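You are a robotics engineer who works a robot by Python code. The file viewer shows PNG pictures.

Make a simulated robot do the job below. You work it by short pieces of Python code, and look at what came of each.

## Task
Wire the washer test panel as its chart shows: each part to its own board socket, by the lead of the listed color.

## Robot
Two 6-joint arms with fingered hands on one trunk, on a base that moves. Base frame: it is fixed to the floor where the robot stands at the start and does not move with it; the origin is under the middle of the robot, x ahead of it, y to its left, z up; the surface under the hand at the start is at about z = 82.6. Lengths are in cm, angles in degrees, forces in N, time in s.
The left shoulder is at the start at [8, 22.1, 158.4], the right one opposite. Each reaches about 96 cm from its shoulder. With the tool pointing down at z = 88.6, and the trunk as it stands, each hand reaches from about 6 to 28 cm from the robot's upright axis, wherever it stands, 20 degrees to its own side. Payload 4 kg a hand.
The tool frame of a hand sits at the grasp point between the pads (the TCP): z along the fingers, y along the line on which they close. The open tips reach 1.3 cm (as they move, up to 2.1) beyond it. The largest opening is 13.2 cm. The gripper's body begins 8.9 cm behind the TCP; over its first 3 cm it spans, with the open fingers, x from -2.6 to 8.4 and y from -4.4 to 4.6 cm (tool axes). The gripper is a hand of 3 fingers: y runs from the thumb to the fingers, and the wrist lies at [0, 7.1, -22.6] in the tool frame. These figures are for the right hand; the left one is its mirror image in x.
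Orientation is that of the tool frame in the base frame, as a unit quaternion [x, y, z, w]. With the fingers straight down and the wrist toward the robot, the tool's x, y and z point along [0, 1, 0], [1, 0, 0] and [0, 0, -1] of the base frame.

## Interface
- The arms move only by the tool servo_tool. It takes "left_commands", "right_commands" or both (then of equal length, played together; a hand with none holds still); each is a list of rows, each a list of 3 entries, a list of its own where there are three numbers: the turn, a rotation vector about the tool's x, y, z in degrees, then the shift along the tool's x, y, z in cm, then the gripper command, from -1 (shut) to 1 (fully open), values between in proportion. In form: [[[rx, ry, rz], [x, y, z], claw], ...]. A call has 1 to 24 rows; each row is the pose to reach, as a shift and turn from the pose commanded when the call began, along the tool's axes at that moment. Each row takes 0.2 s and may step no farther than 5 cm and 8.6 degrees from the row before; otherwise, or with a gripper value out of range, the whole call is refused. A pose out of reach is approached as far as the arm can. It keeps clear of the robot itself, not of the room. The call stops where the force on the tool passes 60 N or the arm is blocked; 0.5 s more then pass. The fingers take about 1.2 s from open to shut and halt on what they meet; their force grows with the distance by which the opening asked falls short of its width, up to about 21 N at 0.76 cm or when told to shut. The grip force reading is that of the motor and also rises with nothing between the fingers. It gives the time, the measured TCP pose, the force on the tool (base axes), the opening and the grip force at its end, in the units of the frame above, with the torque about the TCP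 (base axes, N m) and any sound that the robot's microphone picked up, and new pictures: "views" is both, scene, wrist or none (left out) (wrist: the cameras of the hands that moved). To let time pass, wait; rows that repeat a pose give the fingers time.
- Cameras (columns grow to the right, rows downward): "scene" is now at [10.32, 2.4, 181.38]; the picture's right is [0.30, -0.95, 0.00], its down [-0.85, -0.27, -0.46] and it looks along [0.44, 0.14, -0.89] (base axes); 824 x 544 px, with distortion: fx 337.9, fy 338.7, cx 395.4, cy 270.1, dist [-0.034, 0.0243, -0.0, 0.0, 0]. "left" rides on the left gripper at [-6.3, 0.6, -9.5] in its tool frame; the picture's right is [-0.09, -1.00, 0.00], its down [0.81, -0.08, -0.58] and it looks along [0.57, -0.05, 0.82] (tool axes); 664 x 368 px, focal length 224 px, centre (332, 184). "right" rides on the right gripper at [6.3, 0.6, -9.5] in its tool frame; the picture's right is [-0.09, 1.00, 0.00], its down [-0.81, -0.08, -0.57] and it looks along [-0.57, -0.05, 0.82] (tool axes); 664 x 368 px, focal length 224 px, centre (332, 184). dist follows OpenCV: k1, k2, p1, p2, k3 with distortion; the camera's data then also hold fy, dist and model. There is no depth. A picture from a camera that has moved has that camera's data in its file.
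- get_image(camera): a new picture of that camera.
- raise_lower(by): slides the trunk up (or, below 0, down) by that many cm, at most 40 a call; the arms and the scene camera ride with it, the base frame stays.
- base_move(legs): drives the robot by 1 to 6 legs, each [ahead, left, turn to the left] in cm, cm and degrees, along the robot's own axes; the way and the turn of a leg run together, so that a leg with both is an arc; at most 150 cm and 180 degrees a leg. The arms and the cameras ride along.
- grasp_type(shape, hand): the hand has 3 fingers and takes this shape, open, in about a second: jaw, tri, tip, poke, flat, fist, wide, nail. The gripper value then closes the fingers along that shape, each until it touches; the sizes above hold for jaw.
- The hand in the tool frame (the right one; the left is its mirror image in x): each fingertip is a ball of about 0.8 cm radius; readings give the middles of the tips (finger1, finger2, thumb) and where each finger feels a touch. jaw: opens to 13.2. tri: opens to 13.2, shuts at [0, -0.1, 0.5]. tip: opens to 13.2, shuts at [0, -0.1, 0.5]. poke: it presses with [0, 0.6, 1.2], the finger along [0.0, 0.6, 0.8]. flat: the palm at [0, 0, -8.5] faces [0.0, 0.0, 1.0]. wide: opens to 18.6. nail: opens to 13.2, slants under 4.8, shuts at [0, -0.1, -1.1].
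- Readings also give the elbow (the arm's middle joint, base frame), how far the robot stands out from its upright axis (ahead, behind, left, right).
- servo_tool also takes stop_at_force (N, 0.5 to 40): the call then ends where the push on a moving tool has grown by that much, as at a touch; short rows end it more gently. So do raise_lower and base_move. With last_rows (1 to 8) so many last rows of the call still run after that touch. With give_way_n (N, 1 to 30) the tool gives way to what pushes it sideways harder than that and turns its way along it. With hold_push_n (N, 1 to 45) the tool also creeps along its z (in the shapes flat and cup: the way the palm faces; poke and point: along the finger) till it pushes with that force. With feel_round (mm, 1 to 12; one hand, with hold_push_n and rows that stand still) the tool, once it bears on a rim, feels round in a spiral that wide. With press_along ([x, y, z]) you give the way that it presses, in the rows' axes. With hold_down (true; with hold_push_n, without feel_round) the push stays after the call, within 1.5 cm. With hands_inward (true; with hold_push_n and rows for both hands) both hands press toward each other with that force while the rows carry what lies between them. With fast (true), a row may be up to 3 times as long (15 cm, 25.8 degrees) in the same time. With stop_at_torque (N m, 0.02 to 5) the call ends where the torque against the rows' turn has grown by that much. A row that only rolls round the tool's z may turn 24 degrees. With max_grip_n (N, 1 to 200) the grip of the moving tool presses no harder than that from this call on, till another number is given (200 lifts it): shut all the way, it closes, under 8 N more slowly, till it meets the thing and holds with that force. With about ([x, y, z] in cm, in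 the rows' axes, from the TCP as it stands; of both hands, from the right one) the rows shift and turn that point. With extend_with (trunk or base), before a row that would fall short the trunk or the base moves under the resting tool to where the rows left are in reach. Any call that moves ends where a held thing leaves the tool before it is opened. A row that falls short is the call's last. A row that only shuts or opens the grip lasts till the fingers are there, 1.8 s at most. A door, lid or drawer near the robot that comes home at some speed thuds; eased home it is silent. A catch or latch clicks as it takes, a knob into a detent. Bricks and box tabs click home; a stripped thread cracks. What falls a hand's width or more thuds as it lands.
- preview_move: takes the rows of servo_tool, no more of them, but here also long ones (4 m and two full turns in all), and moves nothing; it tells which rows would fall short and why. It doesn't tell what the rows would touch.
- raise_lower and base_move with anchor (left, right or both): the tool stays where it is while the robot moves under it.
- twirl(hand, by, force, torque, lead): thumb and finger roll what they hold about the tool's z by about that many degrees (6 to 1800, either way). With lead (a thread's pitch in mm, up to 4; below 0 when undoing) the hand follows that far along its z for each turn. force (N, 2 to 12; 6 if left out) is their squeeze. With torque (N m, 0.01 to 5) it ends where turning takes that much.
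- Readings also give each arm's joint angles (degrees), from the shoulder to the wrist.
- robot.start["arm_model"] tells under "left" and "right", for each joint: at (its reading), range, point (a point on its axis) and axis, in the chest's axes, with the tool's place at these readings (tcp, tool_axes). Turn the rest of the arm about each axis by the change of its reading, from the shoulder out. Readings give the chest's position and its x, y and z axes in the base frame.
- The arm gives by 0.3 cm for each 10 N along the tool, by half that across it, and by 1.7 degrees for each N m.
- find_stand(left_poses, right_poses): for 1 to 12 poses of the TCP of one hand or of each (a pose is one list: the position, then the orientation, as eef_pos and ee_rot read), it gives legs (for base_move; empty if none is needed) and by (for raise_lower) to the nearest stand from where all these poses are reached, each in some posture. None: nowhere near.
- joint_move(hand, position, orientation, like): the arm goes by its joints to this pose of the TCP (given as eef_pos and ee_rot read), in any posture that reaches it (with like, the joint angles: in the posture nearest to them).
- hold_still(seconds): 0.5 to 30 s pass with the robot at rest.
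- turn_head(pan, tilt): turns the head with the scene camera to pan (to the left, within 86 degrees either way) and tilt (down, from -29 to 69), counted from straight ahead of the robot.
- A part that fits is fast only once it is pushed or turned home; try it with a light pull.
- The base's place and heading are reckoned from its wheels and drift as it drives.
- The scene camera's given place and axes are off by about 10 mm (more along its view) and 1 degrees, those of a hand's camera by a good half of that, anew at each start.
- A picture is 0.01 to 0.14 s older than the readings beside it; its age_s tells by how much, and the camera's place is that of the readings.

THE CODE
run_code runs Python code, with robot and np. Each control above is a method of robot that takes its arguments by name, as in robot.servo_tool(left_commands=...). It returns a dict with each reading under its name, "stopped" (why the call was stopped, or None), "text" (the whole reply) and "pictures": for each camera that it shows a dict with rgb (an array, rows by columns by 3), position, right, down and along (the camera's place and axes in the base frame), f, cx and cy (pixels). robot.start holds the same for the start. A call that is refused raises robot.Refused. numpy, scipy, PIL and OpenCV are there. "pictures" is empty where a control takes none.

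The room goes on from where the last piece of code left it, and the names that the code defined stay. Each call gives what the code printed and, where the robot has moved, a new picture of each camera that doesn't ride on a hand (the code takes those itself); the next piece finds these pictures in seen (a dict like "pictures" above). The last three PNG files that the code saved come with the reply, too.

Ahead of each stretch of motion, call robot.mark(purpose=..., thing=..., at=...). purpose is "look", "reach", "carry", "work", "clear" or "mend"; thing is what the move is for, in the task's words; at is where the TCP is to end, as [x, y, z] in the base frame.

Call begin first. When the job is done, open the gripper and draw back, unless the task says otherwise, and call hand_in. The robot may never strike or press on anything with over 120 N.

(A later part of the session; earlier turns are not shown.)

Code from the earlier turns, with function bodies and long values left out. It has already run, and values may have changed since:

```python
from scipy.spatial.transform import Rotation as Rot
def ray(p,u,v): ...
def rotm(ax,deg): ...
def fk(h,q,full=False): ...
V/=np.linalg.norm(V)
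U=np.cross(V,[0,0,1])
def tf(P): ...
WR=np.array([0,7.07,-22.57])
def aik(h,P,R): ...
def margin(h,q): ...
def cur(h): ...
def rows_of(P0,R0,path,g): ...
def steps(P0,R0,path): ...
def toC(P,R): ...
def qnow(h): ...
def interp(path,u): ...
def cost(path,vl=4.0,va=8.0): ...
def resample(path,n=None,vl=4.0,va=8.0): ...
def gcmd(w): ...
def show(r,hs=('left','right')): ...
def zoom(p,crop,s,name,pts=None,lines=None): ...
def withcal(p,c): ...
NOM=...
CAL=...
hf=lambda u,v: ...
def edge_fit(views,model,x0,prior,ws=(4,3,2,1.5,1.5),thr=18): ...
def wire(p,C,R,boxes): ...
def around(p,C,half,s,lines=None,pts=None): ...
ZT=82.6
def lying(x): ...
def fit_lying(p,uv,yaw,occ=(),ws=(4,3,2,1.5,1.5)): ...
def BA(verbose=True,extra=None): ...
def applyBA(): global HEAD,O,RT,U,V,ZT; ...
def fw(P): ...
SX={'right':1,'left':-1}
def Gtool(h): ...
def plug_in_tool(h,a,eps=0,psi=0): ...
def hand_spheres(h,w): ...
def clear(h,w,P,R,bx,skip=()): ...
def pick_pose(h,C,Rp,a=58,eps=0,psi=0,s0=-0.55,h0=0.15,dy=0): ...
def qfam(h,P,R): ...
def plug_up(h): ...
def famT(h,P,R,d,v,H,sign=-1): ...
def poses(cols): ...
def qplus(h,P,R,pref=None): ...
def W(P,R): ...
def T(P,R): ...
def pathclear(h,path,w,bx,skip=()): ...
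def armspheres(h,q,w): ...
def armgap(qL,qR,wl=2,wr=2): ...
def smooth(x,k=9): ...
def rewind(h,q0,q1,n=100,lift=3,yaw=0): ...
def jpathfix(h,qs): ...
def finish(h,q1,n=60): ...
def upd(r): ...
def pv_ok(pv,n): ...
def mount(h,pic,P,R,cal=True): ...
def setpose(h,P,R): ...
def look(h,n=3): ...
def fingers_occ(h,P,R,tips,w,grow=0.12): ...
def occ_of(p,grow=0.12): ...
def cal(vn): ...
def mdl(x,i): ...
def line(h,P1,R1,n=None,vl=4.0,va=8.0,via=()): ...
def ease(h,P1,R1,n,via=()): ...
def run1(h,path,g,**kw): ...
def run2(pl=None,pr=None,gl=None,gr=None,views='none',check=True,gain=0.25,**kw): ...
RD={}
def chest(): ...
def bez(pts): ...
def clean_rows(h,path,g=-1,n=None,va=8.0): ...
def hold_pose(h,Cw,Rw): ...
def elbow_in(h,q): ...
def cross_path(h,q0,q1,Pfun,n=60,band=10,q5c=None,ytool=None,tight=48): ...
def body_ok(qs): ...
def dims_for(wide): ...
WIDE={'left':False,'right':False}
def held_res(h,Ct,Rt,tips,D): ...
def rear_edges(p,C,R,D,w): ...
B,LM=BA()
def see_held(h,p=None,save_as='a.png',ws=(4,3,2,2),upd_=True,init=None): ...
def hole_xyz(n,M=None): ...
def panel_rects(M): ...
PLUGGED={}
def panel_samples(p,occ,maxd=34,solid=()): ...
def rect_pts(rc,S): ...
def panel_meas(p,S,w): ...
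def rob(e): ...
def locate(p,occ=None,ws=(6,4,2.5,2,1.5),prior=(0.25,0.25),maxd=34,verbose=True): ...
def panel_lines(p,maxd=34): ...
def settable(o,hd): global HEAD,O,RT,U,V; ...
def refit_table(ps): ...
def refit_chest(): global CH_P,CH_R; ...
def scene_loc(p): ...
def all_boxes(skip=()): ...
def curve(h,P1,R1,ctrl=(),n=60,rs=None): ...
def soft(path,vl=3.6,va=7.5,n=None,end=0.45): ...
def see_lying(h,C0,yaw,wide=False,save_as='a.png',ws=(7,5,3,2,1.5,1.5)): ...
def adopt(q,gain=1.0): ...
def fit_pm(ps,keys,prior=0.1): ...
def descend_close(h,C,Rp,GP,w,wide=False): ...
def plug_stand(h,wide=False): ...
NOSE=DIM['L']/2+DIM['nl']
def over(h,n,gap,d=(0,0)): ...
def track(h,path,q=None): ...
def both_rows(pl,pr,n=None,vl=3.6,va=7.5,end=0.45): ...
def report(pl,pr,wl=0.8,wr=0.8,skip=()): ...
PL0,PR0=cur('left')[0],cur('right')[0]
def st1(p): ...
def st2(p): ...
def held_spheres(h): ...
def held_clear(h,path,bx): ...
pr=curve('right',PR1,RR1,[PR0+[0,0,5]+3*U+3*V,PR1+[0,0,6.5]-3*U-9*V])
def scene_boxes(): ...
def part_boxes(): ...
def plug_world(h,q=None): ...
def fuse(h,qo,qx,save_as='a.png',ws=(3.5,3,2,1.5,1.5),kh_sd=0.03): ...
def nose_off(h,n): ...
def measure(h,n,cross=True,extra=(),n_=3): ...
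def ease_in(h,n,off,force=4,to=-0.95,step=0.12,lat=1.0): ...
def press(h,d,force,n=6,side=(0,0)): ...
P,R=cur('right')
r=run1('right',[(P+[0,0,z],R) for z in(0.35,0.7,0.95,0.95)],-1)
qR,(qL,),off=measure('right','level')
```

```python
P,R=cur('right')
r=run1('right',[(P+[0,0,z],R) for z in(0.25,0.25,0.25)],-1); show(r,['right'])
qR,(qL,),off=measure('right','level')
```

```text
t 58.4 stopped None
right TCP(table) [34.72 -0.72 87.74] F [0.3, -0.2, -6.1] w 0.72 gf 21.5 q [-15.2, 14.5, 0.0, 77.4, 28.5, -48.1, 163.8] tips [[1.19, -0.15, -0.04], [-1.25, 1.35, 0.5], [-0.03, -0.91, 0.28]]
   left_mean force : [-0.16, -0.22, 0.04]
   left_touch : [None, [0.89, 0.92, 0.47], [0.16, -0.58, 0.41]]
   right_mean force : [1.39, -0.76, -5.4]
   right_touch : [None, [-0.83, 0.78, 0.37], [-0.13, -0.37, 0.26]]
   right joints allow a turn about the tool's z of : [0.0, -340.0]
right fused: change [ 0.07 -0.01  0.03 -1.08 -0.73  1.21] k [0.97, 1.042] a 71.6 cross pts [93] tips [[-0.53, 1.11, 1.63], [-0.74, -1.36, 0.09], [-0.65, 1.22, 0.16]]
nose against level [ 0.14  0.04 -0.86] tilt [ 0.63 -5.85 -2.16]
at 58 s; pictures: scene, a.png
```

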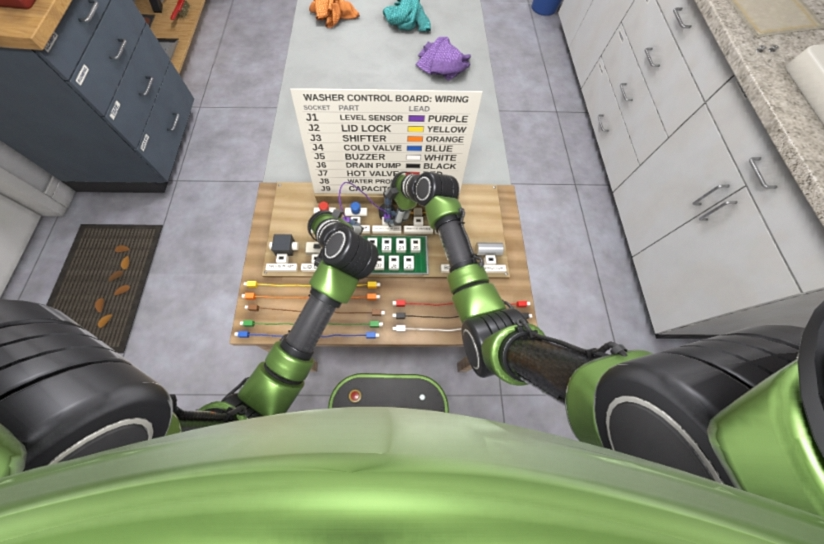

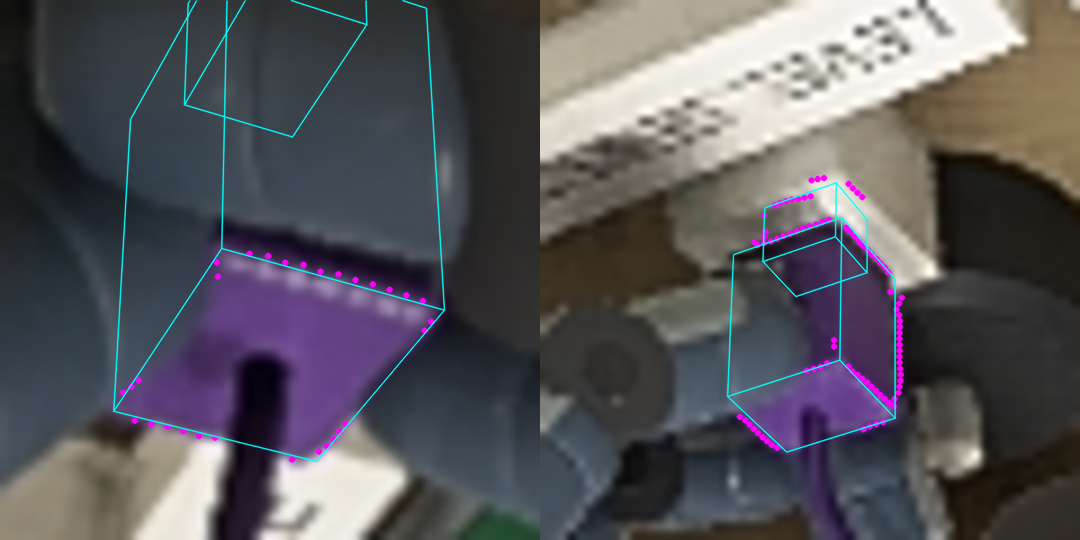

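```python
def aim(h,P,R,target,px=(340,165)):
    c=withcal(NOM[h],CAL[h]); d=ray(c,*px)
    for _ in range(6):
        a=R@d; b=target-(P+R@c['position']); b/=np.linalg.norm(b); ax=np.cross(a,b); R=Rot.from_rotvec(ax).as_matrix()@R
    return R
PLUGGED['level']='purple'; bx=all_boxes()
P,R=cur('right'); P=P+[0,0,-0.2]
Po=fw([30.5,-3.0,94.5]); Ro=aim('right',Po,R,fw(hole_xyz('J1')+[0,0,1.2]))
print(Rot.from_matrix(RT.T@Ro@R.T@RT).as_rotvec(degrees=True))
f=bez([P,P+[0,0,4.0]-0.3*U-0.5*V,Po]); rv=Rot.from_matrix(R.T@Ro).as_rotvec()
ss=[0.1,0.22,0.36,0.5,0.64,0.77,0.88,0.96,1.0]
rr=[(P,R)]*3+[(f(s),R@Rot.from_rotvec(rv*np.clip((s-0.25)/0.75,0,1)).as_matrix()) for s in ss]
gr=[gcmd(w) for w in[1.9,1.9,1.9,1.9,1.9,2.2,3,4,5,5,5,5]]
PL1,RL1=over('left','J1',0.9); pl=curve('left',PL1,RL1,[PL1+[0,0,4]])
rl=[cur('left')]*3+soft(pl,n=9)
ql,qr=report(rl,rr,0.8,5,skip=('pllevel',))
robot.mark(purpose='clear',thing='purple lead',at=list(Po))
r=run2(rl,rr,-1,gr); show(r)
qL,(qR,),off=measure('left','J1')
zoom(qR,(0,0,664,368),2,'r.png')
```

```text
[ 7.3   1.51 -0.64]
rows 12 arm gap 6.6 margins 28 4 body 90 70
 clear L ('J1', (1.41, 18)) R ('Plevel', (-0.41, 36)) TCP span max 18.1 end q [-31.  -8.   0. 101. 123.  72. 114.] [-10.   8.   0.  96.  34. -60. 168.]
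t 61.4 stopped None
left TCP(table) [26.69  8.49 89.05] F [0.1, 1.0, 0.2] w 0.79 gf 21.3 q [-30.6, -8.1, 0.0, 100.8, 123.5, 71.9, 114.3] tips [[-1.19, -0.21, 0.04], [1.23, 1.55, 0.54], [-0.04, -1.16, 0.35]]
right TCP(table) [30.45 -3.02 94.56] F [0.3, -0.1, -0.4] w 4.98 gf 0.0 q [-10.3, 7.2, 0.0, 96.6, 34.1, -59.7, 167.8] tips [[1.24, 3.3, 0.5], [-1.25, 3.28, 0.52], [0.01, -3.38, 0.33]]
   left_touch : [None, [0.91, 1.07, 0.55], [0.23, -0.59, 0.42]]
   left joints allow a turn about the tool's z of : [70.0, -80.0]
   right joints allow a turn about the tool's z of : [0.0, -110.0]
left fused: change [ 0.05  0.03 -0.19  2.99  0.41  3.86] k [0.983, 0.988] a 55.9 cross pts [120] tips [[-0.05, -1.13, 1.72], [-0.42, 1.53, 0.31], [-0.6, -1.46, 0.34]]
nose against J1 [ 0.1  -0.18  0.85] tilt [-4.05 -0.54 -2.86]
at 61 s; pictures: scene, a.png, r.png
```

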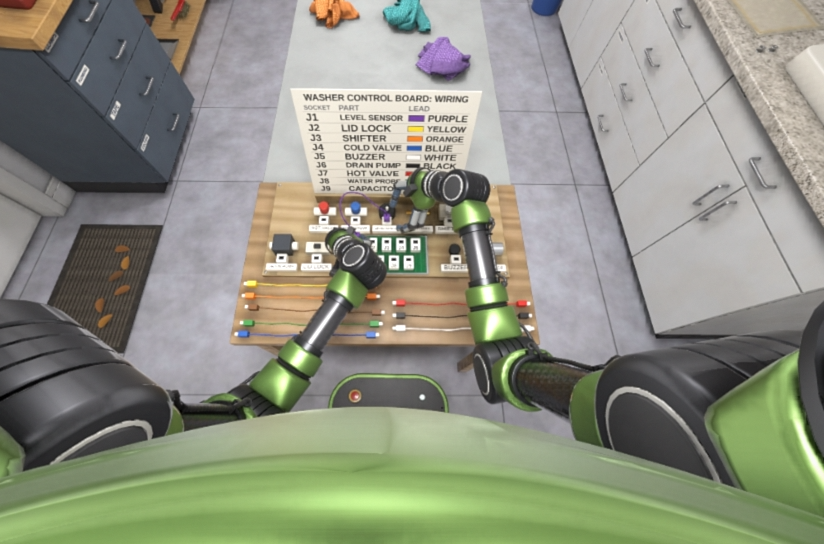

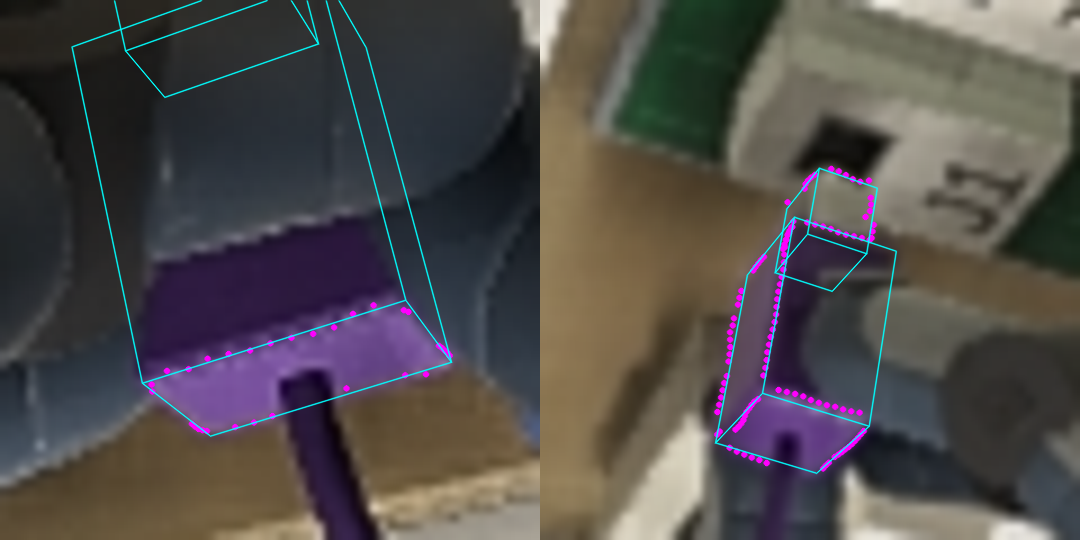

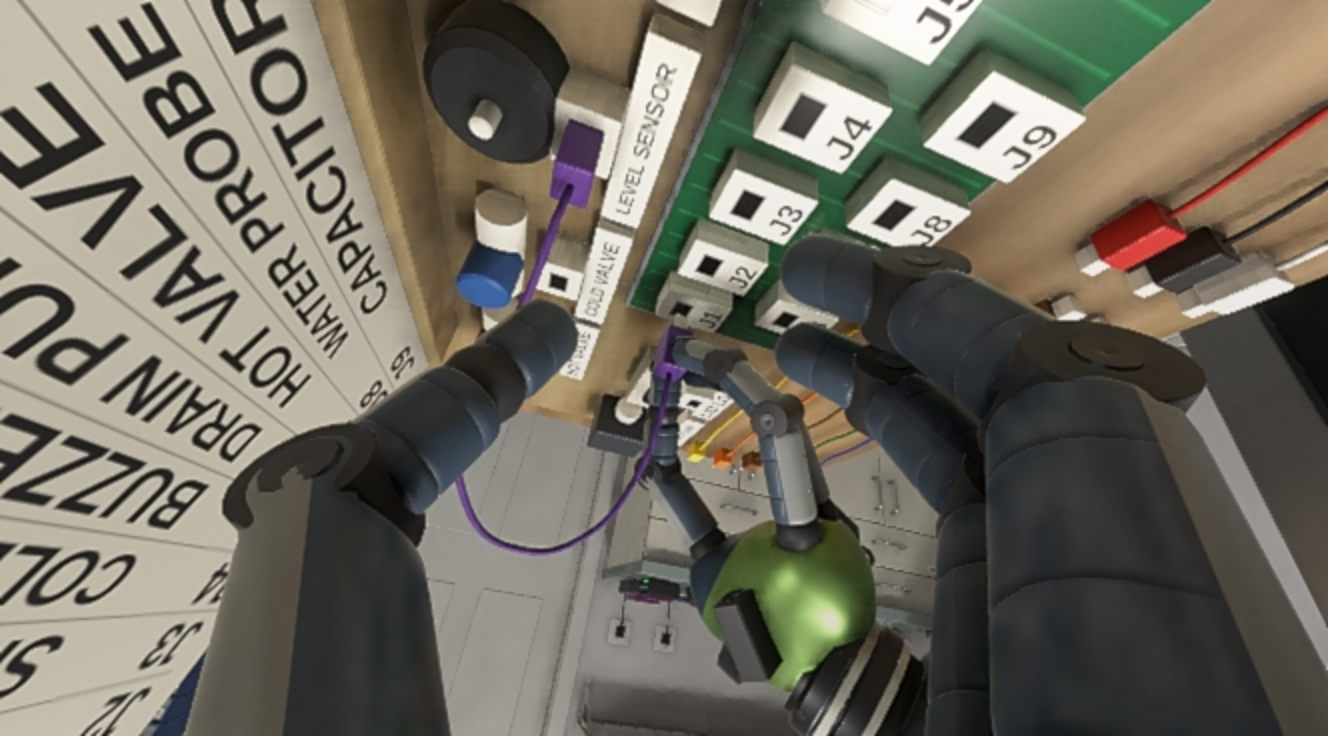

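```python
def ease_in(h,n,force=5,to=-0.8,step=0.14,d=(0,0),tilt_gain=0.8):
    P,R=cur(h); C,Rw=plug_world(h); tip=C+Rw[:,0]*NOSE; g0=(tf(tip)-hole_xyz(n))[2]
    rv=Rot.from_matrix(plug_stand(h,WIDE[h])@Rw.T).as_rotvec()*tilt_gain; R1_=Rot.from_rotvec(rv).as_matrix()@R; tl=R.T@(tip-P)
    at=lambda g:(fw(hole_xyz(n)+[d[0],d[1],g])-R1_@tl,R1_)
    g=min(g0,0.35); path=resample([(P,R),at(g)],max(2,int(np.ceil((g0-g)/0.4)),int(np.ceil(np.degrees(np.linalg.norm(rv))/3))))
    while g>to+1e-6: g=max(to,g-step); path.append(at(g))
    r=run1(h,path,-1,stop_at_force=force); print('rows',len(path),'|',(r['stopped'] or '')[:22],'F',r[h+'_contact_force'],'heard',r.get('heard')); return r
robot.mark(purpose='work',thing='purple lead into J1',at=list(over('left','J1',-0.92)[0]))
r=ease_in('left','J1')
qL,(qR,),off=measure('left','J1')
```

```text
rows 11 | stopped in row 10 (lef F [0.3, 0.4, 0.5] heard None
left fused: change [-0.04 -0.04 -0.01  0.46  1.99 -2.4 ] k [0.979, 0.97] a 57.8 cross pts [119] tips [[-0.11, -1.04, 1.82], [-0.45, 1.55, 0.29], [-0.67, -1.46, 0.28]]
nose against J1 [ 0.08  0.06 -0.22] tilt [ 1.79 -1.83 -1.27]
at 64 s; pictures: scene, a.png
```

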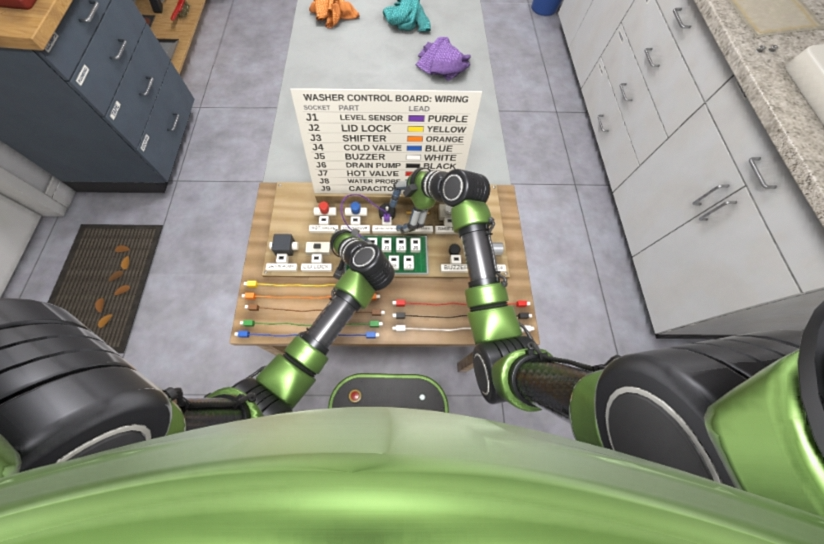

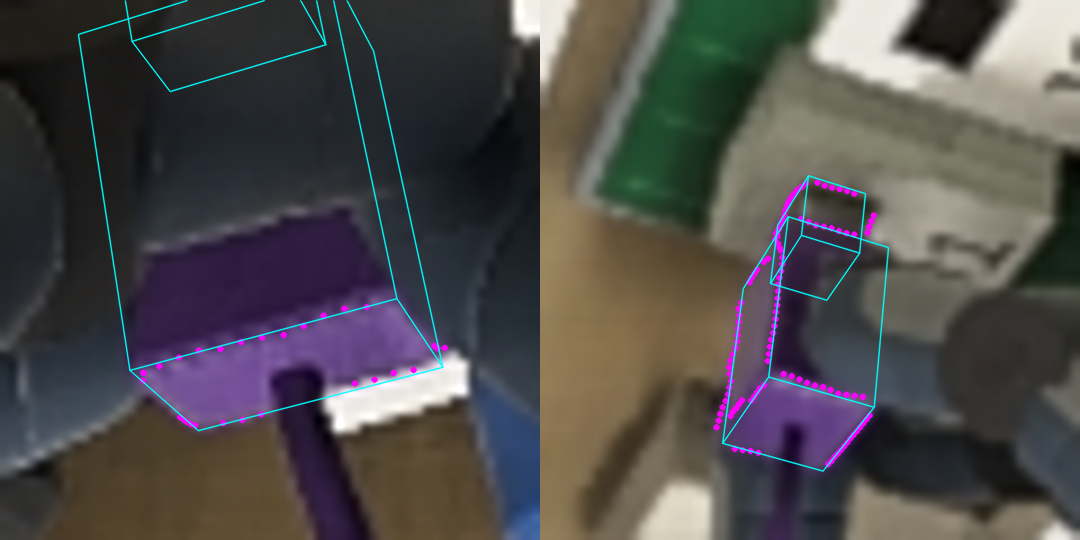

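```python
def push_home(h,off,force=20,lat=0.6):
    P,R=cur(h); sh=-(np.clip(off[0],-0.15,0.15)*U+np.clip(off[1],-0.15,0.15)*V)*lat; d=1.72+off[2]; n=9
    r=run1(h,[(P+sh*min(1,i/2)+[0,0,-d*i/n],R) for i in range(1,n+1)],-1,stop_at_force=force,gain=0.0)
    print('push:',(r['stopped'] or '')[:22],'F',r[h+'_contact_force'],'heard',r.get('heard'),'tips',r[h+'_fingertips'],'touch',r.get(h+'_touch')); return r
r=push_home('left',off)
qL,(qR,),off=measure('left','J1')
```

```text
push:  F [-0.2, 0.3, 14.9] heard snap tips [[-1.19, -0.16, -0.08], [1.18, 1.38, 0.4], [0.01, -1.3, 0.28]] touch [None, [0.87, 0.83, 0.43], [0.21, -0.72, 0.36]]
left fused: change [-0.11 -0.02 -0.07  0.82 -0.52  2.96] k [0.987, 1.008] a 57.3 cross pts [112] tips [[-0.04, -0.99, 1.9], [-0.4, 1.42, 0.39], [-0.59, -1.5, 0.39]]
nose against J1 [-0.13  0.73 -1.34] tilt [-1.11 -1.65 -1.91]
at 66 s; pictures: scene, a.png
```

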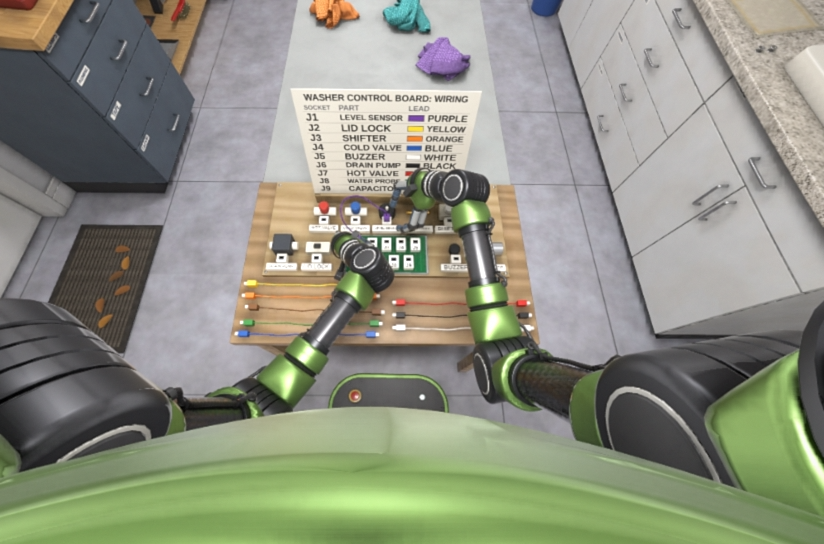

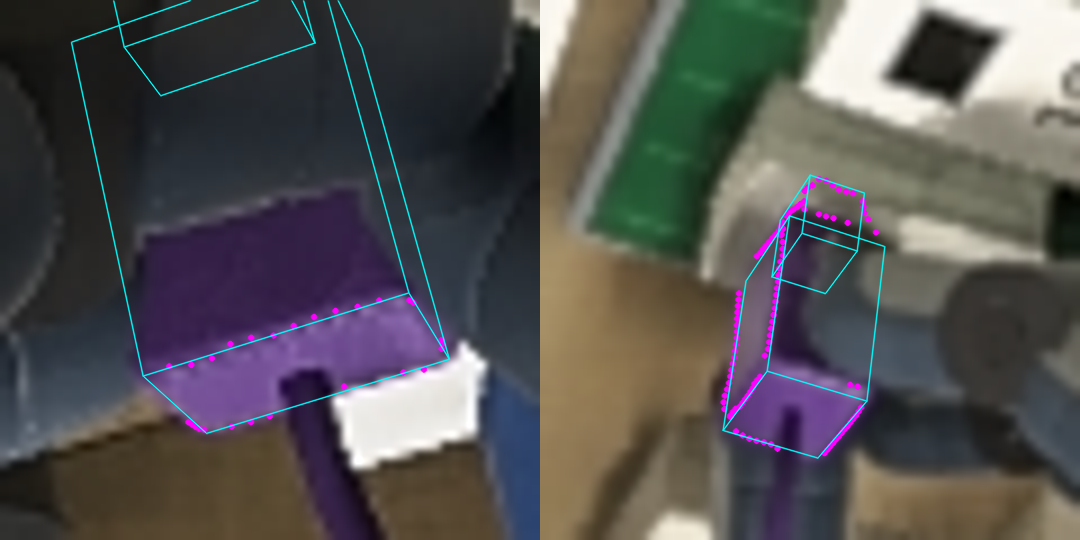

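```python
PLUGGED['J1']='purple'; bx=all_boxes()
setpose('left',RD['left'][0],RD['left'][1])
for c,h in(('yellow','right'),('brown','right'),('blue','right'),('red','left'),('white','left')):
    s=SX[h]; o='left' if h=='right' else 'right'; e='R' if h=='right' else 'L'; e2='L' if e=='R' else 'R'
    Rp=RT@rotm([0,0,1],-90*s); C=fw(LM[c+e]); Rt=plug_in_tool(h,66)
    qo=qplus(o,*pick_pose(o,fw(LM[c+e2]),RT@rotm([0,0,1],90*s),56,5,0),'B')
    print(c,'other',qo.round(0))
    for yaw in(0,-20,20):
        row=[]
        for th in(30,45,60,75,90):
            Rw=Rp@rotm([0,0,1],yaw*s)@rotm([0,1,0],th); R=Rw@Rt.T; P=C+[0,0,4.5]+s*V*(th/30)-R@Gtool(h)
            sol=[q for q in aik(h,*toC(P,R)) if q[5]>0]
            if not sol: row.append(None); continue
            q=sol[0]; row.append((th,int(q[4]%360),int(q[5]),int(q[6]),round(armgap(*((qo,q) if h=='right' else (q,qo)),1.5,1.5))))
        print('  yaw',yaw,row)
```

```text
yellow other [ -6. -17.   0.  95. 130.  47. -10.]
  yaw 0 [(30, 142, 82, 19, -2), (45, 151, 75, 19, 2), (60, 162, 65, 20, 5), (75, 175, 53, 17, 7), (90, 195, 41, 8, 10)]
  yaw -20 [(30, 141, 91, 34, -1), (45, 146, 84, 37, 2), (60, 151, 74, 41, 5), (75, 156, 60, 46, 7), (90, 160, 42, 51, 8)]
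  yaw 20 [(30, 146, 73, 2, -2), (45, 160, 67, 0, 1), (60, 177, 61, -4, 5), (75, 196, 56, -12, 8), (90, 218, 53, -22, 10)]
brown other [-12. -26.   0. 101. 126.  50.  -2.]
  yaw 0 [(30, 141, 89, 23, -2), (45, 149, 80, 26, 1), (60, 157, 68, 27, 4), (75, 169, 54, 26, 7), (90, 187, 38, 17, 9)]
  yaw -20 [(30, 141, 98, 37, -1), (45, 144, 90, 42, 2), (60, 148, 78, 48, 4), (75, 150, 63, 55, 6), (90, 150, 44, 64, 8)]
  yaw 20 [(30, 144, 79, 8, -3), (45, 156, 71, 7, 1), (60, 172, 62, 3, 4), (75, 191, 54, -5, 7), (90, 215, 50, -19, 9)]
blue other [-13. -36.   0. 106. 123.  48.   4.]
  yaw 0 [(30, 140, 94, 29, -2), (45, 146, 85, 33, 2), (60, 152, 72, 37, 5), (75, 159, 56, 40, 8), (90, 171, 36, 38, 10)]
  yaw -20 [(30, 141, 103, 42, -1), (45, 143, 95, 48, 2), (60, 145, 84, 56, 5), (75, 144, 69, 66, 7), (90, 139, 51, 80, 8)]
  yaw 20 [(30, 142, 84, 16, -2), (45, 152, 75, 16, 1), (60, 165, 64, 15, 5), (75, 182, 52, 7, 8), (90, 208, 43, -8, 10)]
red other [-12. -23.   0.  99. 128.  49.  -5.]
  yaw 0 [(30, 141, 87, 22, -2), (45, 149, 79, 24, 2), (60, 159, 68, 25, 5), (75, 171, 54, 23, 8), (90, 189, 39, 14, 10)]
  yaw -20 [(30, 140, 96, 36, -1), (45, 145, 89, 40, 2), (60, 148, 77, 46, 5), (75, 151, 62, 52, 7), (90, 153, 43, 60, 8)]
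  yaw 20 [(30, 144, 77, 7, -2), (45, 157, 70, 5, 1), (60, 173, 62, 1, 5), (75, 193, 55, -7, 8), (90, 216, 51, -20, 10)]
white other [-17. -32.   0. 105. 124.  51.   3.]
  yaw 0 [(30, 140, 93, 27, -2), (45, 147, 84, 31, 2), (60, 154, 71, 34, 5), (75, 162, 55, 36, 8), (90, 176, 36, 30, 10)]
  yaw -20 [(30, 141, 102, 40, -1), (45, 143, 94, 46, 2), (60, 145, 82, 54, 5), (75, 145, 67, 63, 7), (90, 141, 48, 76, 8)]
  yaw 20 [(30, 142, 83, 14, -2), (45, 153, 74, 14, 1), (60, 167, 63, 11, 5), (75, 185, 52, 2, 8), (90, 211, 45, -13, 10)]
at 66 s; pictures: none, as the robot has not moved
```

```python
from scipy.optimize import minimize
def box_dist(X,r,b):
    if len(b)==3: C,R,hs=b; dd=np.abs((X-C)@R)-hs
    else: dd=np.maximum(np.array(b[0])-X,X-np.array(b[1]))
    return np.linalg.norm(np.maximum(dd,0),axis=1)+np.minimum(dd.max(1),0)-r
def clear(h,w,P,R,bx,skip=()):
    S=hand_spheres(h,w); X=P+S[:,:3]@R.T; out={}
    for n,b in bx.items():
        if n in skip: continue
        dist=box_dist(X,S[:,3],b); out[n]=(round(float(dist.min()),2),int(dist.argmin()))
    return sorted(out.items(),key=lambda kv:kv[1])
def opt_grasp(h,C,Rp,bx,skip=(),wide=False,verbose=True,gapmin=0.14,name=''):
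    """C,Rp in the table frame"""
    D=dims_for(wide); near={n:b for n,b in bx.items() if n not in skip and n!='table' and box_dist(np.array([C]),0,b)[0]<11}
    def ev(x):
        a,eps,psi,s0,h0,dy,w=x; P,R=pick_pose(h,C,Rp,a,eps,psi,s0,h0,dy); S=hand_spheres(h,w); X=P+S[:,:3]@R.T
        cl={n:box_dist(X,S[:,3],b).min() for n,b in near.items()}
        lo=(X[[0,36]]-C)@Rp; gaps=np.abs(lo[:,1])-0.8-D['T']/2
        Sc=hand_spheres(h,D['T']-0.45); lc=(P+Sc[[0,36,18],:3]@R.T-C)@Rp
        tab=min((X[:54,2]-S[:54,3]).min()-ZT-0.06,lc[0,2]+D['H']/2-0.84)
        return cl,gaps,lc,tab,(X[18]-C)@Rp
    def f(x):
        cl,gaps,lc,tab,f1=ev(x); pen=lambda v:np.sum(np.maximum(v,0)**2)
        c=sum(pen(0.15-v) for v in cl.values())*4+pen(0.3-gaps)*1.0+pen(gapmin-gaps)*150+pen(-tab)*300
        c+=pen(lc[:2,2]-(D['H']/2-0.22))*100+pen(-0.85-lc[:2,0])*100+pen(D['H']/2+0.85-f1[2])*10
        return c+((x[0]-56)/30)**2*0.5+((x[1]-3)/25)**2+(x[2]/25)**2*0.7+(x[3]+0.45)**2*0.6+(x[4]-0.15)**2*1.0+(x[6]-D['T']-0.3)**2*0.1+x[5]**2*0.05
    bnds=[(46,62),(-5,13),(-14,14),(-0.75,-0.15),(0,0.5),(-0.4,0.4),(D['T']-0.2,D['T']+0.8)]; sc_=np.array([10,10,10,.3,.3,.3,.3])
    s=minimize(lambda y:f(y*sc_),np.array([55,5,0,-0.5,0.25,0,D['T']+0.3])/sc_,bounds=[(a/k,b/k) for (a,b),k in zip(bnds,sc_)],method='L-BFGS-B',options=dict(eps=1e-3)); x=s.x*sc_
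    cl,gaps,lc,tab,f1=ev(x)
    if verbose: print(name,'a,eps,psi,s0,h0,dy,w',x,'gaps',gaps,'tips s,h',lc[:2,[0,2]].ravel(),[(n,round(v,2)) for n,v in sorted(cl.items(),key=lambda kv:kv[1])[:3]])
    return dict(zip(('a','eps','psi','s0','h0','dy'),x[:6])),x[6]
order=['blue','green','brown','orange','yellow']; order2=['white','black','red']
for grp in(order,order2):
    for side,gone in(('rear first',lambda i:grp[i+1:]),('front first',lambda i:grp[:i])):
        print(side)
        for i,c in enumerate(grp):
            for h,e in(('right','R'),('left','L')):
                opt_grasp(h,LM[c+e],rotm([0,0,1],-90*SX[h]),bx,[g+k for g in gone(i)+[c] for k in'LR'],name=c+e)
```

```text
rear first
blueR a,eps,psi,s0,h0,dy,w [56.    3.   -0.01 -0.45  0.15 -0.    1.6 ] gaps [0.3  0.39] tips s,h [-0.42  0.05 -0.5   0.22] [('whiteL', np.float64(5.18)), ('blackL', np.float64(6.68)), ('redL', np.float64(8.43))]
blueL a,eps,psi,s0,h0,dy,w [56.    3.   -0.01 -0.45  0.15 -0.    1.6 ] gaps [0.3  0.39] tips s,h [-0.42  0.05 -0.5   0.22] []
greenR a,eps,psi,s0,h0,dy,w [54.55 -5.   -5.42 -0.45  0.5   0.38  2.1 ] gaps [0.13 0.98] tips s,h [-0.55  0.6  -0.36  0.36] [('blueR', np.float64(-0.34)), ('whiteL', np.float64(4.13)), ('blackL', np.float64(4.64))]
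greenL a,eps,psi,s0,h0,dy,w [57.21  3.63 -5.4  -0.75  0.14  0.09  1.43] gaps [0.14 0.4 ] tips s,h [-0.85  0.02 -0.66  0.22] [('blueL', np.float64(0.03))]
brownR a,eps,psi,s0,h0,dy,w [55.11 -5.   -3.68 -0.45  0.5   0.37  2.1 ] gaps [0.13 0.97] tips s,h [-0.51  0.6  -0.41  0.36] [('greenR', np.float64(-0.13)), ('blueR', np.float64(2.15)), ('blackL', np.float64(3.67))]
brownL a,eps,psi,s0,h0,dy,w [56.13  2.77 -0.38 -0.46  0.15  0.01  1.61] gaps [0.29 0.41] tips s,h [-0.44  0.06 -0.5   0.22] [('greenL', np.float64(0.15)), ('blueL', np.float64(2.88)), ('panel', np.float64(3.45))]
orangeR a,eps,psi,s0,h0,dy,w [56.    3.   -0.01 -0.45  0.15 -0.    1.6 ] gaps [0.3  0.39] tips s,h [-0.42  0.05 -0.5   0.22] [('pcb', np.float64(0.86)), ('panel', np.float64(0.89)), ('brownR', np.float64(0.9))]
orangeL a,eps,psi,s0,h0,dy,w [56.17 -5.   -2.97 -0.43  0.46  0.35  2.06] gaps [0.14 0.93] tips s,h [-0.47  0.55 -0.41  0.32] [('brownL', np.float64(-0.06)), ('panel', np.float64(0.18)), ('lpump', np.float64(0.22))]
yellowR a,eps,psi,s0,h0,dy,w [46.49  2.82 14.   -0.44  0.5  -0.04  1.3 ] gaps [0.13 0.13] tips s,h [-0.08  0.4  -0.86  0.57] [('orangeR', np.float64(-0.25)), ('pcb', np.float64(-0.02)), ('J6', np.float64(-0.02))]
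yellowL a,eps,psi,s0,h0,dy,w [ 46.    -0.03 -14.    -0.27   0.5    0.38   2.1 ] gaps [0.14 0.99] tips s,h [-0.58  0.47  0.04  0.5 ] [('orangeL', np.float64(0.03)), ('lpump', np.float64(0.1)), ('panel', np.float64(0.44))]
front first
blueR a,eps,psi,s0,h0,dy,w [54.45  3.05  4.5  -0.68  0.15 -0.38  1.93] gaps [0.82 0.14] tips s,h [-0.54  0.05 -0.85  0.22] [('greenR', np.float64(0.07)), ('brownR', np.float64(2.93)), ('whiteL', np.float64(5.4))]
blueL a,eps,psi,s0,h0,dy,w [46.   10.86 14.   -0.44  0.32 -0.11  1.49] gaps [0.26 0.13] tips s,h [-0.08  0.02 -0.85  0.6 ] [('greenL', np.float64(-0.38)), ('brownL', np.float64(3.42)), ('orangeL', np.float64(6.75))]
greenR a,eps,psi,s0,h0,dy,w [55.35  3.    3.76 -0.67  0.15 -0.31  1.76] gaps [0.68 0.14] tips s,h [-0.54  0.05 -0.82  0.22] [('brownR', np.float64(0.07)), ('orangeR', np.float64(3.29)), ('whiteL', np.float64(4.12))]
greenL a,eps,psi,s0,h0,dy,w [56.04  3.15  1.16 -0.47  0.15 -0.12  1.62] gaps [0.43 0.27] tips s,h [-0.41  0.05 -0.55  0.22] [('brownL', np.float64(0.14)), ('orangeL', np.float64(3.52)), ('yellowL', np.float64(6.34))]
brownR a,eps,psi,s0,h0,dy,w [56.08  3.55  3.19 -0.5   0.15 -0.15  1.67] gaps [0.48 0.26] tips s,h [-0.4   0.04 -0.64  0.24] [('orangeR', np.float64(0.14)), ('yellowR', np.float64(3.11)), ('blackL', np.float64(3.54))]
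brownL a,eps,psi,s0,h0,dy,w [56.    3.   -0.01 -0.45  0.15 -0.    1.6 ] gaps [0.3  0.39] tips s,h [-0.42  0.05 -0.5   0.22] [('orangeL', np.float64(0.23)), ('yellowL', np.float64(2.94)), ('panel', np.float64(3.51))]
orangeR a,eps,psi,s0,h0,dy,w [56.06  3.38  5.37 -0.62  0.15 -0.29  1.76] gaps [0.64 0.16] tips s,h [-0.46  0.04 -0.81  0.23] [('yellowR', np.float64(0.1)), ('panel', np.float64(1.43)), ('pcb', np.float64(1.55))]
orangeL a,eps,psi,s0,h0,dy,w [56.05  3.39  5.79 -0.65  0.15 -0.32  1.81] gaps [0.7  0.14] tips s,h [-0.47  0.04 -0.85  0.23] [('yellowL', np.float64(0.09)), ('panel', np.float64(1.47)), ('lpump', np.float64(1.87))]
yellowR a,eps,psi,s0,h0,dy,w [48.75 10.78 11.19 -0.51  0.32 -0.28  1.84] gaps [0.62 0.14] tips s,h [-0.22  0.02 -0.85  0.6 ] [('panel', np.float64(0.04)), ('pcb', np.float64(0.11)), ('J6', np.float64(0.12))]
yellowL a,eps,psi,s0,h0,dy,w [46.    8.54 -5.35 -0.32  0.34 -0.02  1.56] gaps [0.3  0.35] tips s,h [-0.42  0.1  -0.24  0.56] [('lpump', np.float64(0.1)), ('panel', np.float64(0.42)), ('pump', np.float64(1.14))]
rear first
whiteR a,eps,psi,s0,h0,dy,w [56.    3.   -0.01 -0.45  0.15 -0.    1.6 ] gaps [0.3  0.39] tips s,h [-0.42  0.05 -0.5   0.22] []
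whiteL a,eps,psi,s0,h0,dy,w [56.    3.   -0.01 -0.45  0.15 -0.    1.6 ] gaps [0.3  0.39] tips s,h [-0.42  0.05 -0.5   0.22] [('greenR', np.float64(4.12)), ('blueR', np.float64(4.83)), ('brownR', np.float64(4.98))]
blackR a,eps,psi,s0,h0,dy,w [53.4  -5.   -2.46 -0.45  0.43  0.31  1.96] gaps [0.14 0.85] tips s,h [-0.48  0.52 -0.44  0.29] [('whiteR', np.float64(0.05))]
blackL a,eps,psi,s0,h0,dy,w [56.13 -5.   -2.79 -0.42  0.49  0.35  2.05] gaps [0.14 0.92] tips s,h [-0.46  0.58 -0.41  0.35] [('whiteL', np.float64(-0.02)), ('brownR', np.float64(3.71)), ('greenR', np.float64(4.31))]
redR a,eps,psi,s0,h0,dy,w [53.61 -4.54 -2.35 -0.45  0.39  0.27  1.87] gaps [0.14 0.77] tips s,h [-0.48  0.48 -0.44  0.27] [('blackR', np.float64(0.05)), ('panel', np.float64(1.66)), ('lcap', np.float64(2.23))]
redL a,eps,psi,s0,h0,dy,w [53.47 -4.28 -1.85 -0.45  0.4   0.31  1.95] gaps [0.14 0.84] tips s,h [-0.47  0.48 -0.46  0.28] [('blackL', np.float64(0.05)), ('panel', np.float64(1.65)), ('pcb', np.float64(1.86))]
front first
whiteR a,eps,psi,s0,h0,dy,w [56.09  3.33  5.6  -0.64  0.15 -0.27  1.77] gaps [0.63 0.18] tips s,h [-0.47  0.04 -0.84  0.23] [('blackR', np.float64(0.11)), ('redR', np.float64(3.11))]
whiteL a,eps,psi,s0,h0,dy,w [56.01  3.17  8.08 -0.59  0.15 -0.23  1.62] gaps [0.51 0.14] tips s,h [-0.36  0.04 -0.85  0.22] [('blackL', np.float64(-0.02)), ('redL', np.float64(3.03)), ('greenR', np.float64(4.16))]
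blackR a,eps,psi,s0,h0,dy,w [56.06  3.36  5.05 -0.61  0.15 -0.28  1.74] gaps [0.63 0.16] tips s,h [-0.46  0.04 -0.8   0.23] [('redR', np.float64(0.11))]
blackL a,eps,psi,s0,h0,dy,w [56.06  3.38  5.15 -0.61  0.15 -0.28  1.75] gaps [0.63 0.16] tips s,h [-0.46  0.04 -0.8   0.23] [('redL', np.float64(0.1)), ('brownR', np.float64(3.76)), ('greenR', np.float64(4.16))]
redR a,eps,psi,s0,h0,dy,w [56.    3.   -0.01 -0.45  0.15 -0.    1.6 ] gaps [0.3  0.39] tips s,h [-0.42  0.05 -0.5   0.22] [('panel', np.float64(2.34)), ('lcap', np.float64(2.92))]
redL a,eps,psi,s0,h0,dy,w [56.    3.   -0.01 -0.45  0.15 -0.    1.6 ] gaps [0.3  0.39] tips s,h [-0.42  0.05 -0.5   0.22] [('panel', np.float64(2.3)), ('pcb', np.float64(2.54)), ('J9', np.float64(3.3))]
at 66 s; pictures: none, as the robot has not moved
```

```python
def seq(*parts):
    out=list(parts[0])
    for p in parts[1:]: out+=list(p[1:])
    return out
def way(h,P1,R1,ctrl=(),branch='B',start=None,q0=None,**kw):
    """flowing way from the present pose to (P1,R1), through the straight wrist if the posture changes"""
    P0,R0=start or cur(h); q0=qnow(h) if q0 is None else q0; q1=qplus(h,P1,R1,branch)
    if q1 is None or margin(h,q1)<3: raise RuntimeError('no posture %s'%q1)
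    f=bez([P0,*ctrl,P1])
    if q0[5]*q1[5]>0:
        rv=Rot.from_matrix(R0.T@R1).as_rotvec(); return [(f(s),R0@Rot.from_rotvec(rv*s).as_matrix()) for s in np.linspace(0,1,61)]
    return cross_path(h,q0,q1,f,**kw)[0]
def pre_pose(h,C,Rp,GP,up=2.2,back=0.6):
    Pg,Rg=pick_pose(h,C,Rp,**GP); return Pg+np.array([0,0,up])-back*Rp[:,0],Rg
def go_both(pl,pr,gl,gr,hold=(0,0),n=None,skip=(),w=(2,2),do=True,mingap=1.5,va=7.8):
    """both hands along their ways; hold: rows that a hand waits first; the sampling is shifted till the preview is clean"""
    cl,cr=cost(pl,4.2,va),cost(pr,4.2,va); n0=n or int(np.ceil(max(cl[-1]+hold[0],cr[-1]+hold[1])))+1; last=''
    for n_ in sorted({min(n0,24),min(n0+1,24),min(n0+2,24)}):
        for ph in(0,0.35,-0.35,0.6,-0.6):
            def smp(p,c,k):
                m=n_-k; t=np.linspace(0,1,m+1)[1:]; e=np.clip((1.06*m/max(c[-1],1e-6)-1)/0.571,0,0.5); t=(1-e)*t+e*(0.5-0.5*np.cos(np.pi*t)); t=t+ph*np.sin(np.pi*t)/m
                return [p[0]]*k+[interp(p,np.interp(x*c[-1],c,np.arange(len(p)))) for x in t]
            rl,rr=smp(pl,cl,hold[0]),smp(pr,cr,hold[1]); sl,sr=steps(*cur('left'),rl),steps(*cur('right'),rr)
            fast=max(sl[1].max(),sr[1].max())>8.5 or max(sl[0].max(),sr[0].max())>4.9
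            if fast and n_<24: continue
            G=lambda g:[g(i/(n_-1),i) for i in range(n_)] if callable(g) else g
            last=robot.preview_move(left_commands=rows_of(*cur('left'),rl,G(gl)),right_commands=rows_of(*cur('right'),rr,G(gr)))['text']
            if last.startswith('every row'):
                ql,qr=report(rl,rr,*w,skip=skip); gap=min(armgap(a,b,*w) for a,b in zip(ql,qr)); print(' fast',fast,'max turn %.1f'%max(sl[1].max(),sr[1].max()))
                plan=dict(pl=rl,pr=rr,gl=G(gl),gr=G(gr),**({'fast':True} if fast else {}))
                if gap<mingap: raise RuntimeError('arms too close: %s'%[round(armgap(a,b,*w),1) for a,b in zip(ql,qr)])
                return run2(**plan) if do else plan
    raise RuntimeError(last)
def leave(h,unload=0.85,rise=3.5,out=None):
    """pose list: off the pressure, then up and back along the fingers"""
    P,R=cur(h); P=P+[0,0,unload]; d=-R[:,2]*0.5+np.array([0,0,0.5]) if out is None else np.array(out); d=d/np.linalg.norm(d)
    return (P,R),(P+d*rise,R)
RpR=RT@rotm([0,0,1],-90); RpL=RT@rotm([0,0,1],90)
GPR,wR=opt_grasp('right',LM['blueR'],RT.T@RpR,bx,['blueR'],name='blueR')
PR1,RR1=pre_pose('right',fw(LM['blueR']),RpR,GPR)
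PL1,RL1=fw([21,41,102]),pick_pose('left',fw(LM['blueL']),RpL,48,0,0)[1]
a,b=leave('left'); print(qplus('left',PL1,RL1,'B').round(0),armgap(qplus('left',PL1,RL1,'B'),qplus('right',PR1,RR1,'B')))
pl=seq([a,b],way('left',PL1,RL1,[b[0]+[0,0,7]-4*U+4*V],start=b))
PR0=cur('right')[0]
pr=way('right',PR1,RR1,[PR0-12*U-6*V+[0,0,3],PR1+[0,0,9]+2*U-3*V],q5c=85)
print(cost(pl)[-1],cost(pr)[-1])
plan=go_both(pl,pr,gcmd(2.2),lambda s,i:gcmd(5+(wR+0.1-5)*min(1,2*s)),hold=(3,1),skip=('plJ1',),do=False)
```

```text
blueR a,eps,psi,s0,h0,dy,w [54.45  3.05  4.49 -0.68  0.15 -0.38  1.93] gaps [0.82 0.14] tips s,h [-0.54  0.05 -0.85  0.22] [('greenR', np.float64(0.07)), ('brownR', np.float64(2.93)), ('whiteL', np.float64(5.4))]
[  9.  -7.   0. 122. 162.  74. -51.] -0.9811781555976733
Traceback (most recent call last):
  File "code71", line 44, in <module>
    pl=seq([a,b],way('left',PL1,RL1,[b[0]+[0,0,7]-4*U+4*V],start=b))
                 ~~~^^^^^^^^^^^^^^^^^^^^^^^^^^^^^^^^^^^^^^^^^^^^^^^
  File "code71", line 9, in way
    if q1 is None or margin(h,q1)<3: raise RuntimeError('no posture %s'%q1)
                                     ^^^^^^^^^^^^^^^^^^^^^^^^^^^^^^^^^^^^^^
RuntimeError: no posture [  9.31  -6.56   0.   121.54 161.91  74.18 -50.6 ]
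at 66 s; pictures: none, as the robot has not moved
```

```python
def pitched(h,C,Rp,Rt,th,yaw=-10,up=4.5,inw=2.0):
    Rw=Rp@rotm([0,0,1],yaw*SX[h])@rotm([0,1,0],th); R=Rw@Rt.T; return C+[0,0,up]-Rp[:,0]*inw-R@Gtool(h),R
def find_wait(o,qs_other,Pnext,Rnext,gap=4):
    s=-SX[o]; P0,R0=cur(o); res=[]
    for u in(14,18,22,26,30):
      for v in(34,39,44,49):
        for z in(94,99):
          for yaw in(0,-20,-40):
            for a in(56,35):
                Rp=RT@rotm([0,0,1],s*(90+yaw)); R=Rp@plug_in_tool(o,a).T; P=fw([u,s*v,z]); sol=[q for q in aik(o,*toC(P,R)) if q[5]>0 and q[4]>0]
                if not sol or margin(o,sol[0])<10 or body_ok(np.array(sol))<2: continue
                q=sol[0]; g=min(armgap(*((q,x) if o=='left' else (x,q))) for x in qs_other)
                if g<gap: continue
                c=cost([(P0,R0),(P,R)])[-1]*0.5+cost([(P,R),(Pnext,Rnext)])[-1]; res.append((round(c,1),u,v,z,yaw,a,round(g,1),q.round(0),P,R))
    res.sort(key=lambda x:x[0])
    for x in res[:4]: print(x[:8])
    return res[0][8],res[0][9]
qo=[qplus('right',PR1,RR1,'B'),qplus('right',PR1+[0,0,4],RR1,'B')]+[qplus('right',*pitched('right',fw(LM['blueR']),RpR,plug_in_tool('right',60),th,-th/6,2+th/20,th/30),'B') for th in(15,30,57)]
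PL1,RL1=find_wait('left',qo,*pre_pose('left',fw(LM['blueL']),RpL,GPR))
pl=seq([a,b],way('left',PL1,RL1,[b[0]+[0,0,7]-4*U+4*V],start=b))
pr=way('right',PR1,RR1,[PR0-12*U-6*V+[0,0,3],PR1+[0,0,9]+2*U-3*V],q5c=85) if (PR0:=cur('right')[0]) is not None else None
print(cost(pl)[-1],cost(pr)[-1])
plan=go_both(pl,pr,gcmd(2.2),lambda s,i:gcmd(5+(wR+0.1-5)*min(1,2*s)),hold=(3,1),skip=('plJ1',),do=False)
```

```text
Traceback (most recent call last):
  File "code72", line 20, in <module>
    PL1,RL1=find_wait('left',qo,*pre_pose('left',fw(LM['blueL']),RpL,GPR))
            ~~~~~~~~~^^^^^^^^^^^^^^^^^^^^^^^^^^^^^^^^^^^^^^^^^^^^^^^^^^^^^
  File "code72", line 18, in find_wait
    return res[0][8],res[0][9]
           ~~~^^^
IndexError: list index out of range
at 66 s; pictures: none, as the robot has not moved
```

```python
print([q.round(0) for q in qo])
for q in qo[:1]:
    S=armspheres('right',q,2); print(np.array([tf(x) for x in S[[0,56,58,59,60,61,64,68],:3]]))
for (u,v,z,yaw,a_) in[(21,41,102,0,48),(22,49,96,0,56),(22,49,96,-20,56),(22,49,96,20,56),(22,49,96,0,75),(22,44,96,0,75),(26,52,94,0,70),(14,52,94,0,70),(22,50,94,30,56)]:
    R=RT@rotm([0,0,1],90+yaw)@plug_in_tool('left',a_).T; P=fw([u,v,z]); sol=[q for q in aik('left',*toC(P,R)) if q[5]>0]
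    print((u,v,z,yaw,a_),sol[0].round(0),tf(P+R@WR),[round(armgap(sol[0],x),1) for x in qo],round(body_ok(np.array(sol))))
```

```text
[array([-76.,  13.,   0.,  68., 132.,  98.,  29.]), array([-76.,  11.,   0.,  77., 131., 103.,  24.]), array([-72.,   9.,   0.,  79., 138.,  98.,  31.]), array([-69.,   2.,   0.,  94., 143.,  93.,  36.]), array([-64., -12.,   0., 112., 150.,  76.,  48.])]
[[ -0.19   4.75  85.42]
 [ -0.91  13.49  93.11]
 [  0.1   16.88  94.76]
 [ -2.03  18.23  96.83]
 [ -6.57  21.16 101.27]
 [-14.87 -10.98 110.33]
 [-11.32   2.79 106.44]
 [ -6.57  21.16 101.26]]
(21, 41, 102, 0, 48) [  9.  -7.   0. 122. 162.  74. -51.] [ 14.59  26.23 119.32] [np.float64(-1.0), np.float64(-4.8), np.float64(-1.8), np.float64(-0.6), np.float64(7.4)] 51
(22, 49, 96, 0, 56) [ 19.  -6.   0. 107. 160.  55. -57.] [ 15.59  31.96 111.1 ] [np.float64(-2.9), np.float64(-6.2), np.float64(-2.7), np.float64(0.2), np.float64(8.9)] 41
(22, 49, 96, -20, 56) [  27.  -12.    0.  112. -173.   52.  -92.] [ 10.15  35.18 111.1 ] [np.float64(-1.6), np.float64(-4.6), np.float64(-1.2), np.float64(1.9), np.float64(9.7)] 33
(22, 49, 96, 20, 56) [ 14.   3.   0.  97. 143.  66. -32.] [ 21.81  30.8  111.1 ] [np.float64(-3.2), np.float64(-6.7), np.float64(-3.5), np.float64(-0.6), np.float64(8.3)] 46
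(22, 49, 96, 0, 75) [ 12.  -7.   0.  97. 130.  45. -40.] [ 15.59  27.97 104.73] [np.float64(-4.8), np.float64(-8.0), np.float64(-5.2), np.float64(-0.9), np.float64(8.1)] 48
(22, 44, 96, 0, 75) [  4.  -8.   0.  98. 126.  52. -33.] [ 15.59  22.97 104.73] [np.float64(-5.3), np.float64(-8.4), np.float64(-7.0), np.float64(-3.0), np.float64(6.7)] 56
(26, 52, 94, 0, 70) [ 17.   0.   0.  89. 139.  42. -45.] [ 19.59  31.81 104.53] [np.float64(-4.0), np.float64(-7.1), np.float64(-4.0), np.float64(-0.0), np.float64(8.7)] 43
(14, 52, 94, 0, 70) [ 23. -17.   0. 106. 145.  38. -53.] [  7.59  31.81 104.53] [np.float64(-4.2), np.float64(-6.3), np.float64(-3.0), np.float64(1.3), np.float64(9.7)] 37
(22, 50, 94, 30, 56) [ 15.   8.   0.  88. 138.  69. -21.] [ 24.97  32.04 109.1 ] [np.float64(-2.7), np.float64(-6.3), np.float64(-3.3), np.float64(-0.3), np.float64(8.3)] 45
at 66 s; pictures: none, as the robot has not moved
```

```python
def armspheres(h,q,w):
    Cp,Ca=chest(); p,R,pts,axs=fk(h,q,True); S=hand_spheres(h,w)[np.r_[0:54:3,54:61]]; X=Cp+(p+S[:,:3]@R.T)@Ca.T
    fa=np.array([Cp+Ca@(pts[2]+(pts[4]-pts[2])*t) for t in np.linspace(0,0.86,7)]+[Cp+Ca@(pts[2]+(pts[1]-pts[2])*t) for t in(0.25,0.5)])
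    return np.vstack([np.c_[X,S[:,3]],np.c_[fa,[6.5,5.8,5,4,4,4.3,4.6,5.5,5.5]]])
def find_wait(o,qs_other,Pnext,Rnext,gap=3,branch='B',us=(14,20,26),vs=(34,40,46,54,62),zs=(95,100,105,110),yaws=(20,0,-20),as_=(75,62,50)):
    s=-SX[o]; P0,R0=cur(o); res=[]; oth='right' if o=='left' else 'left'; Bs=np.vstack([armspheres(oth,x,2) for x in qs_other])
    for u in us:
      for v in vs:
        for z in zs:
          for yaw in yaws:
            for a in as_:
                Rp=RT@rotm([0,0,1],s*(90+yaw)); R=Rp@plug_in_tool(o,a).T; P=fw([u,s*v,z]); sol=[q for q in aik(o,*toC(P,R)) if q[5]>0 and q[4]>0]
                if not sol or margin(o,sol[0])<8 or body_ok(np.array(sol))<2: continue
                q=sol[0]; A=armspheres(o,q,2); g=(np.linalg.norm(A[:,None,:3]-Bs[None,:,:3],axis=2)-A[:,None,3]-Bs[None,:,3]).min()
                c=cost([(P0,R0),(P,R)])[-1]*0.5+cost([(P,R),(Pnext,Rnext)])[-1]+0.1*np.linalg.norm(P-Pnext)+10*max(0,gap-g); res.append((round(c,1),u,v,z,yaw,a,round(g,1),q.round(0),P,R))
    res.sort(key=lambda x:x[0])
    for x in res[:3]: print(x[:8])
    return res[0][8],res[0][9]
qo=[qplus('right',PR1,RR1,'B'),qplus('right',PR1+[0,0,1.5]-2*V,RR1,'B')]+[qplus('right',*pitched('right',fw(LM['blueR']),RpR,plug_in_tool('right',60),th,-th/6,2+th/20,th/30),'B') for th in(15,30,57)]
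PL1,RL1=find_wait('left',qo,*pre_pose('left',fw(LM['blueL']),RpL,GPR))
pl=seq([a,b],way('left',PL1,RL1,[b[0]+[0,0,9]-4*U+4*V],start=b))
PR0=cur('right')[0]
pr=way('right',PR1,RR1,[PR0-12*U-6*V+[0,0,3],PR1+[0,0,6]+2*U-6*V],q5c=85)
print(cost(pl)[-1],cost(pr)[-1])
plan=go_both(pl,pr,gcmd(2.2),lambda s,i:gcmd(5+(wR+0.1-5)*min(1,2*s)),hold=(3,1),skip=('plJ1',),do=False)
```

```text
(np.float64(26.4), 14, 40, 110, 0, 62, np.float64(2.1), array([  1., -16.,   0., 137., 146.,  79., -52.]))
(np.float64(26.6), 14, 40, 110, -20, 75, np.float64(2.2), array([  4., -30.,   0., 138., 150.,  52., -68.]))
(np.float64(27.7), 14, 46, 110, 0, 62, np.float64(2.0), array([ 14., -15.,   0., 136., 156.,  73., -63.]))
16.190956597610764 20.186151456165593
Traceback (most recent call last):
  File "code74", line 26, in <module>
    plan=go_both(pl,pr,gcmd(2.2),lambda s,i:gcmd(5+(wR+0.1-5)*min(1,2*s)),hold=(3,1),skip=('plJ1',),do=False)
  File "code71", line 34, in go_both
    raise RuntimeError(last)
RuntimeError: right hand would fall short: row 21, 22 (row 21: the arm would meet the other arm; short by 0.5 cm and 4.0 degrees; no clear posture reaches the last pose from here; it does with the base 20.0 cm ahead and 0.0 to the left; it does with the tool turned by [-14.0, -14.0, 22.0] degrees about the base axes; with extend_with the robot looks for a place from which the rows are in reach)
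left fingertips at the last pose, as now bent (base frame): [[73.9, 48.1, 110.3], [71.5, 48.5, 108.8], [74.3, 47.7, 108.8]]
right fingertips at the last pose, as now bent (base frame): [[49.4, 16.0, 87.6], [48.7, 17.4, 85.8], [55.5, 17.3, 84.8]]
at 66 s; pictures: scene
```

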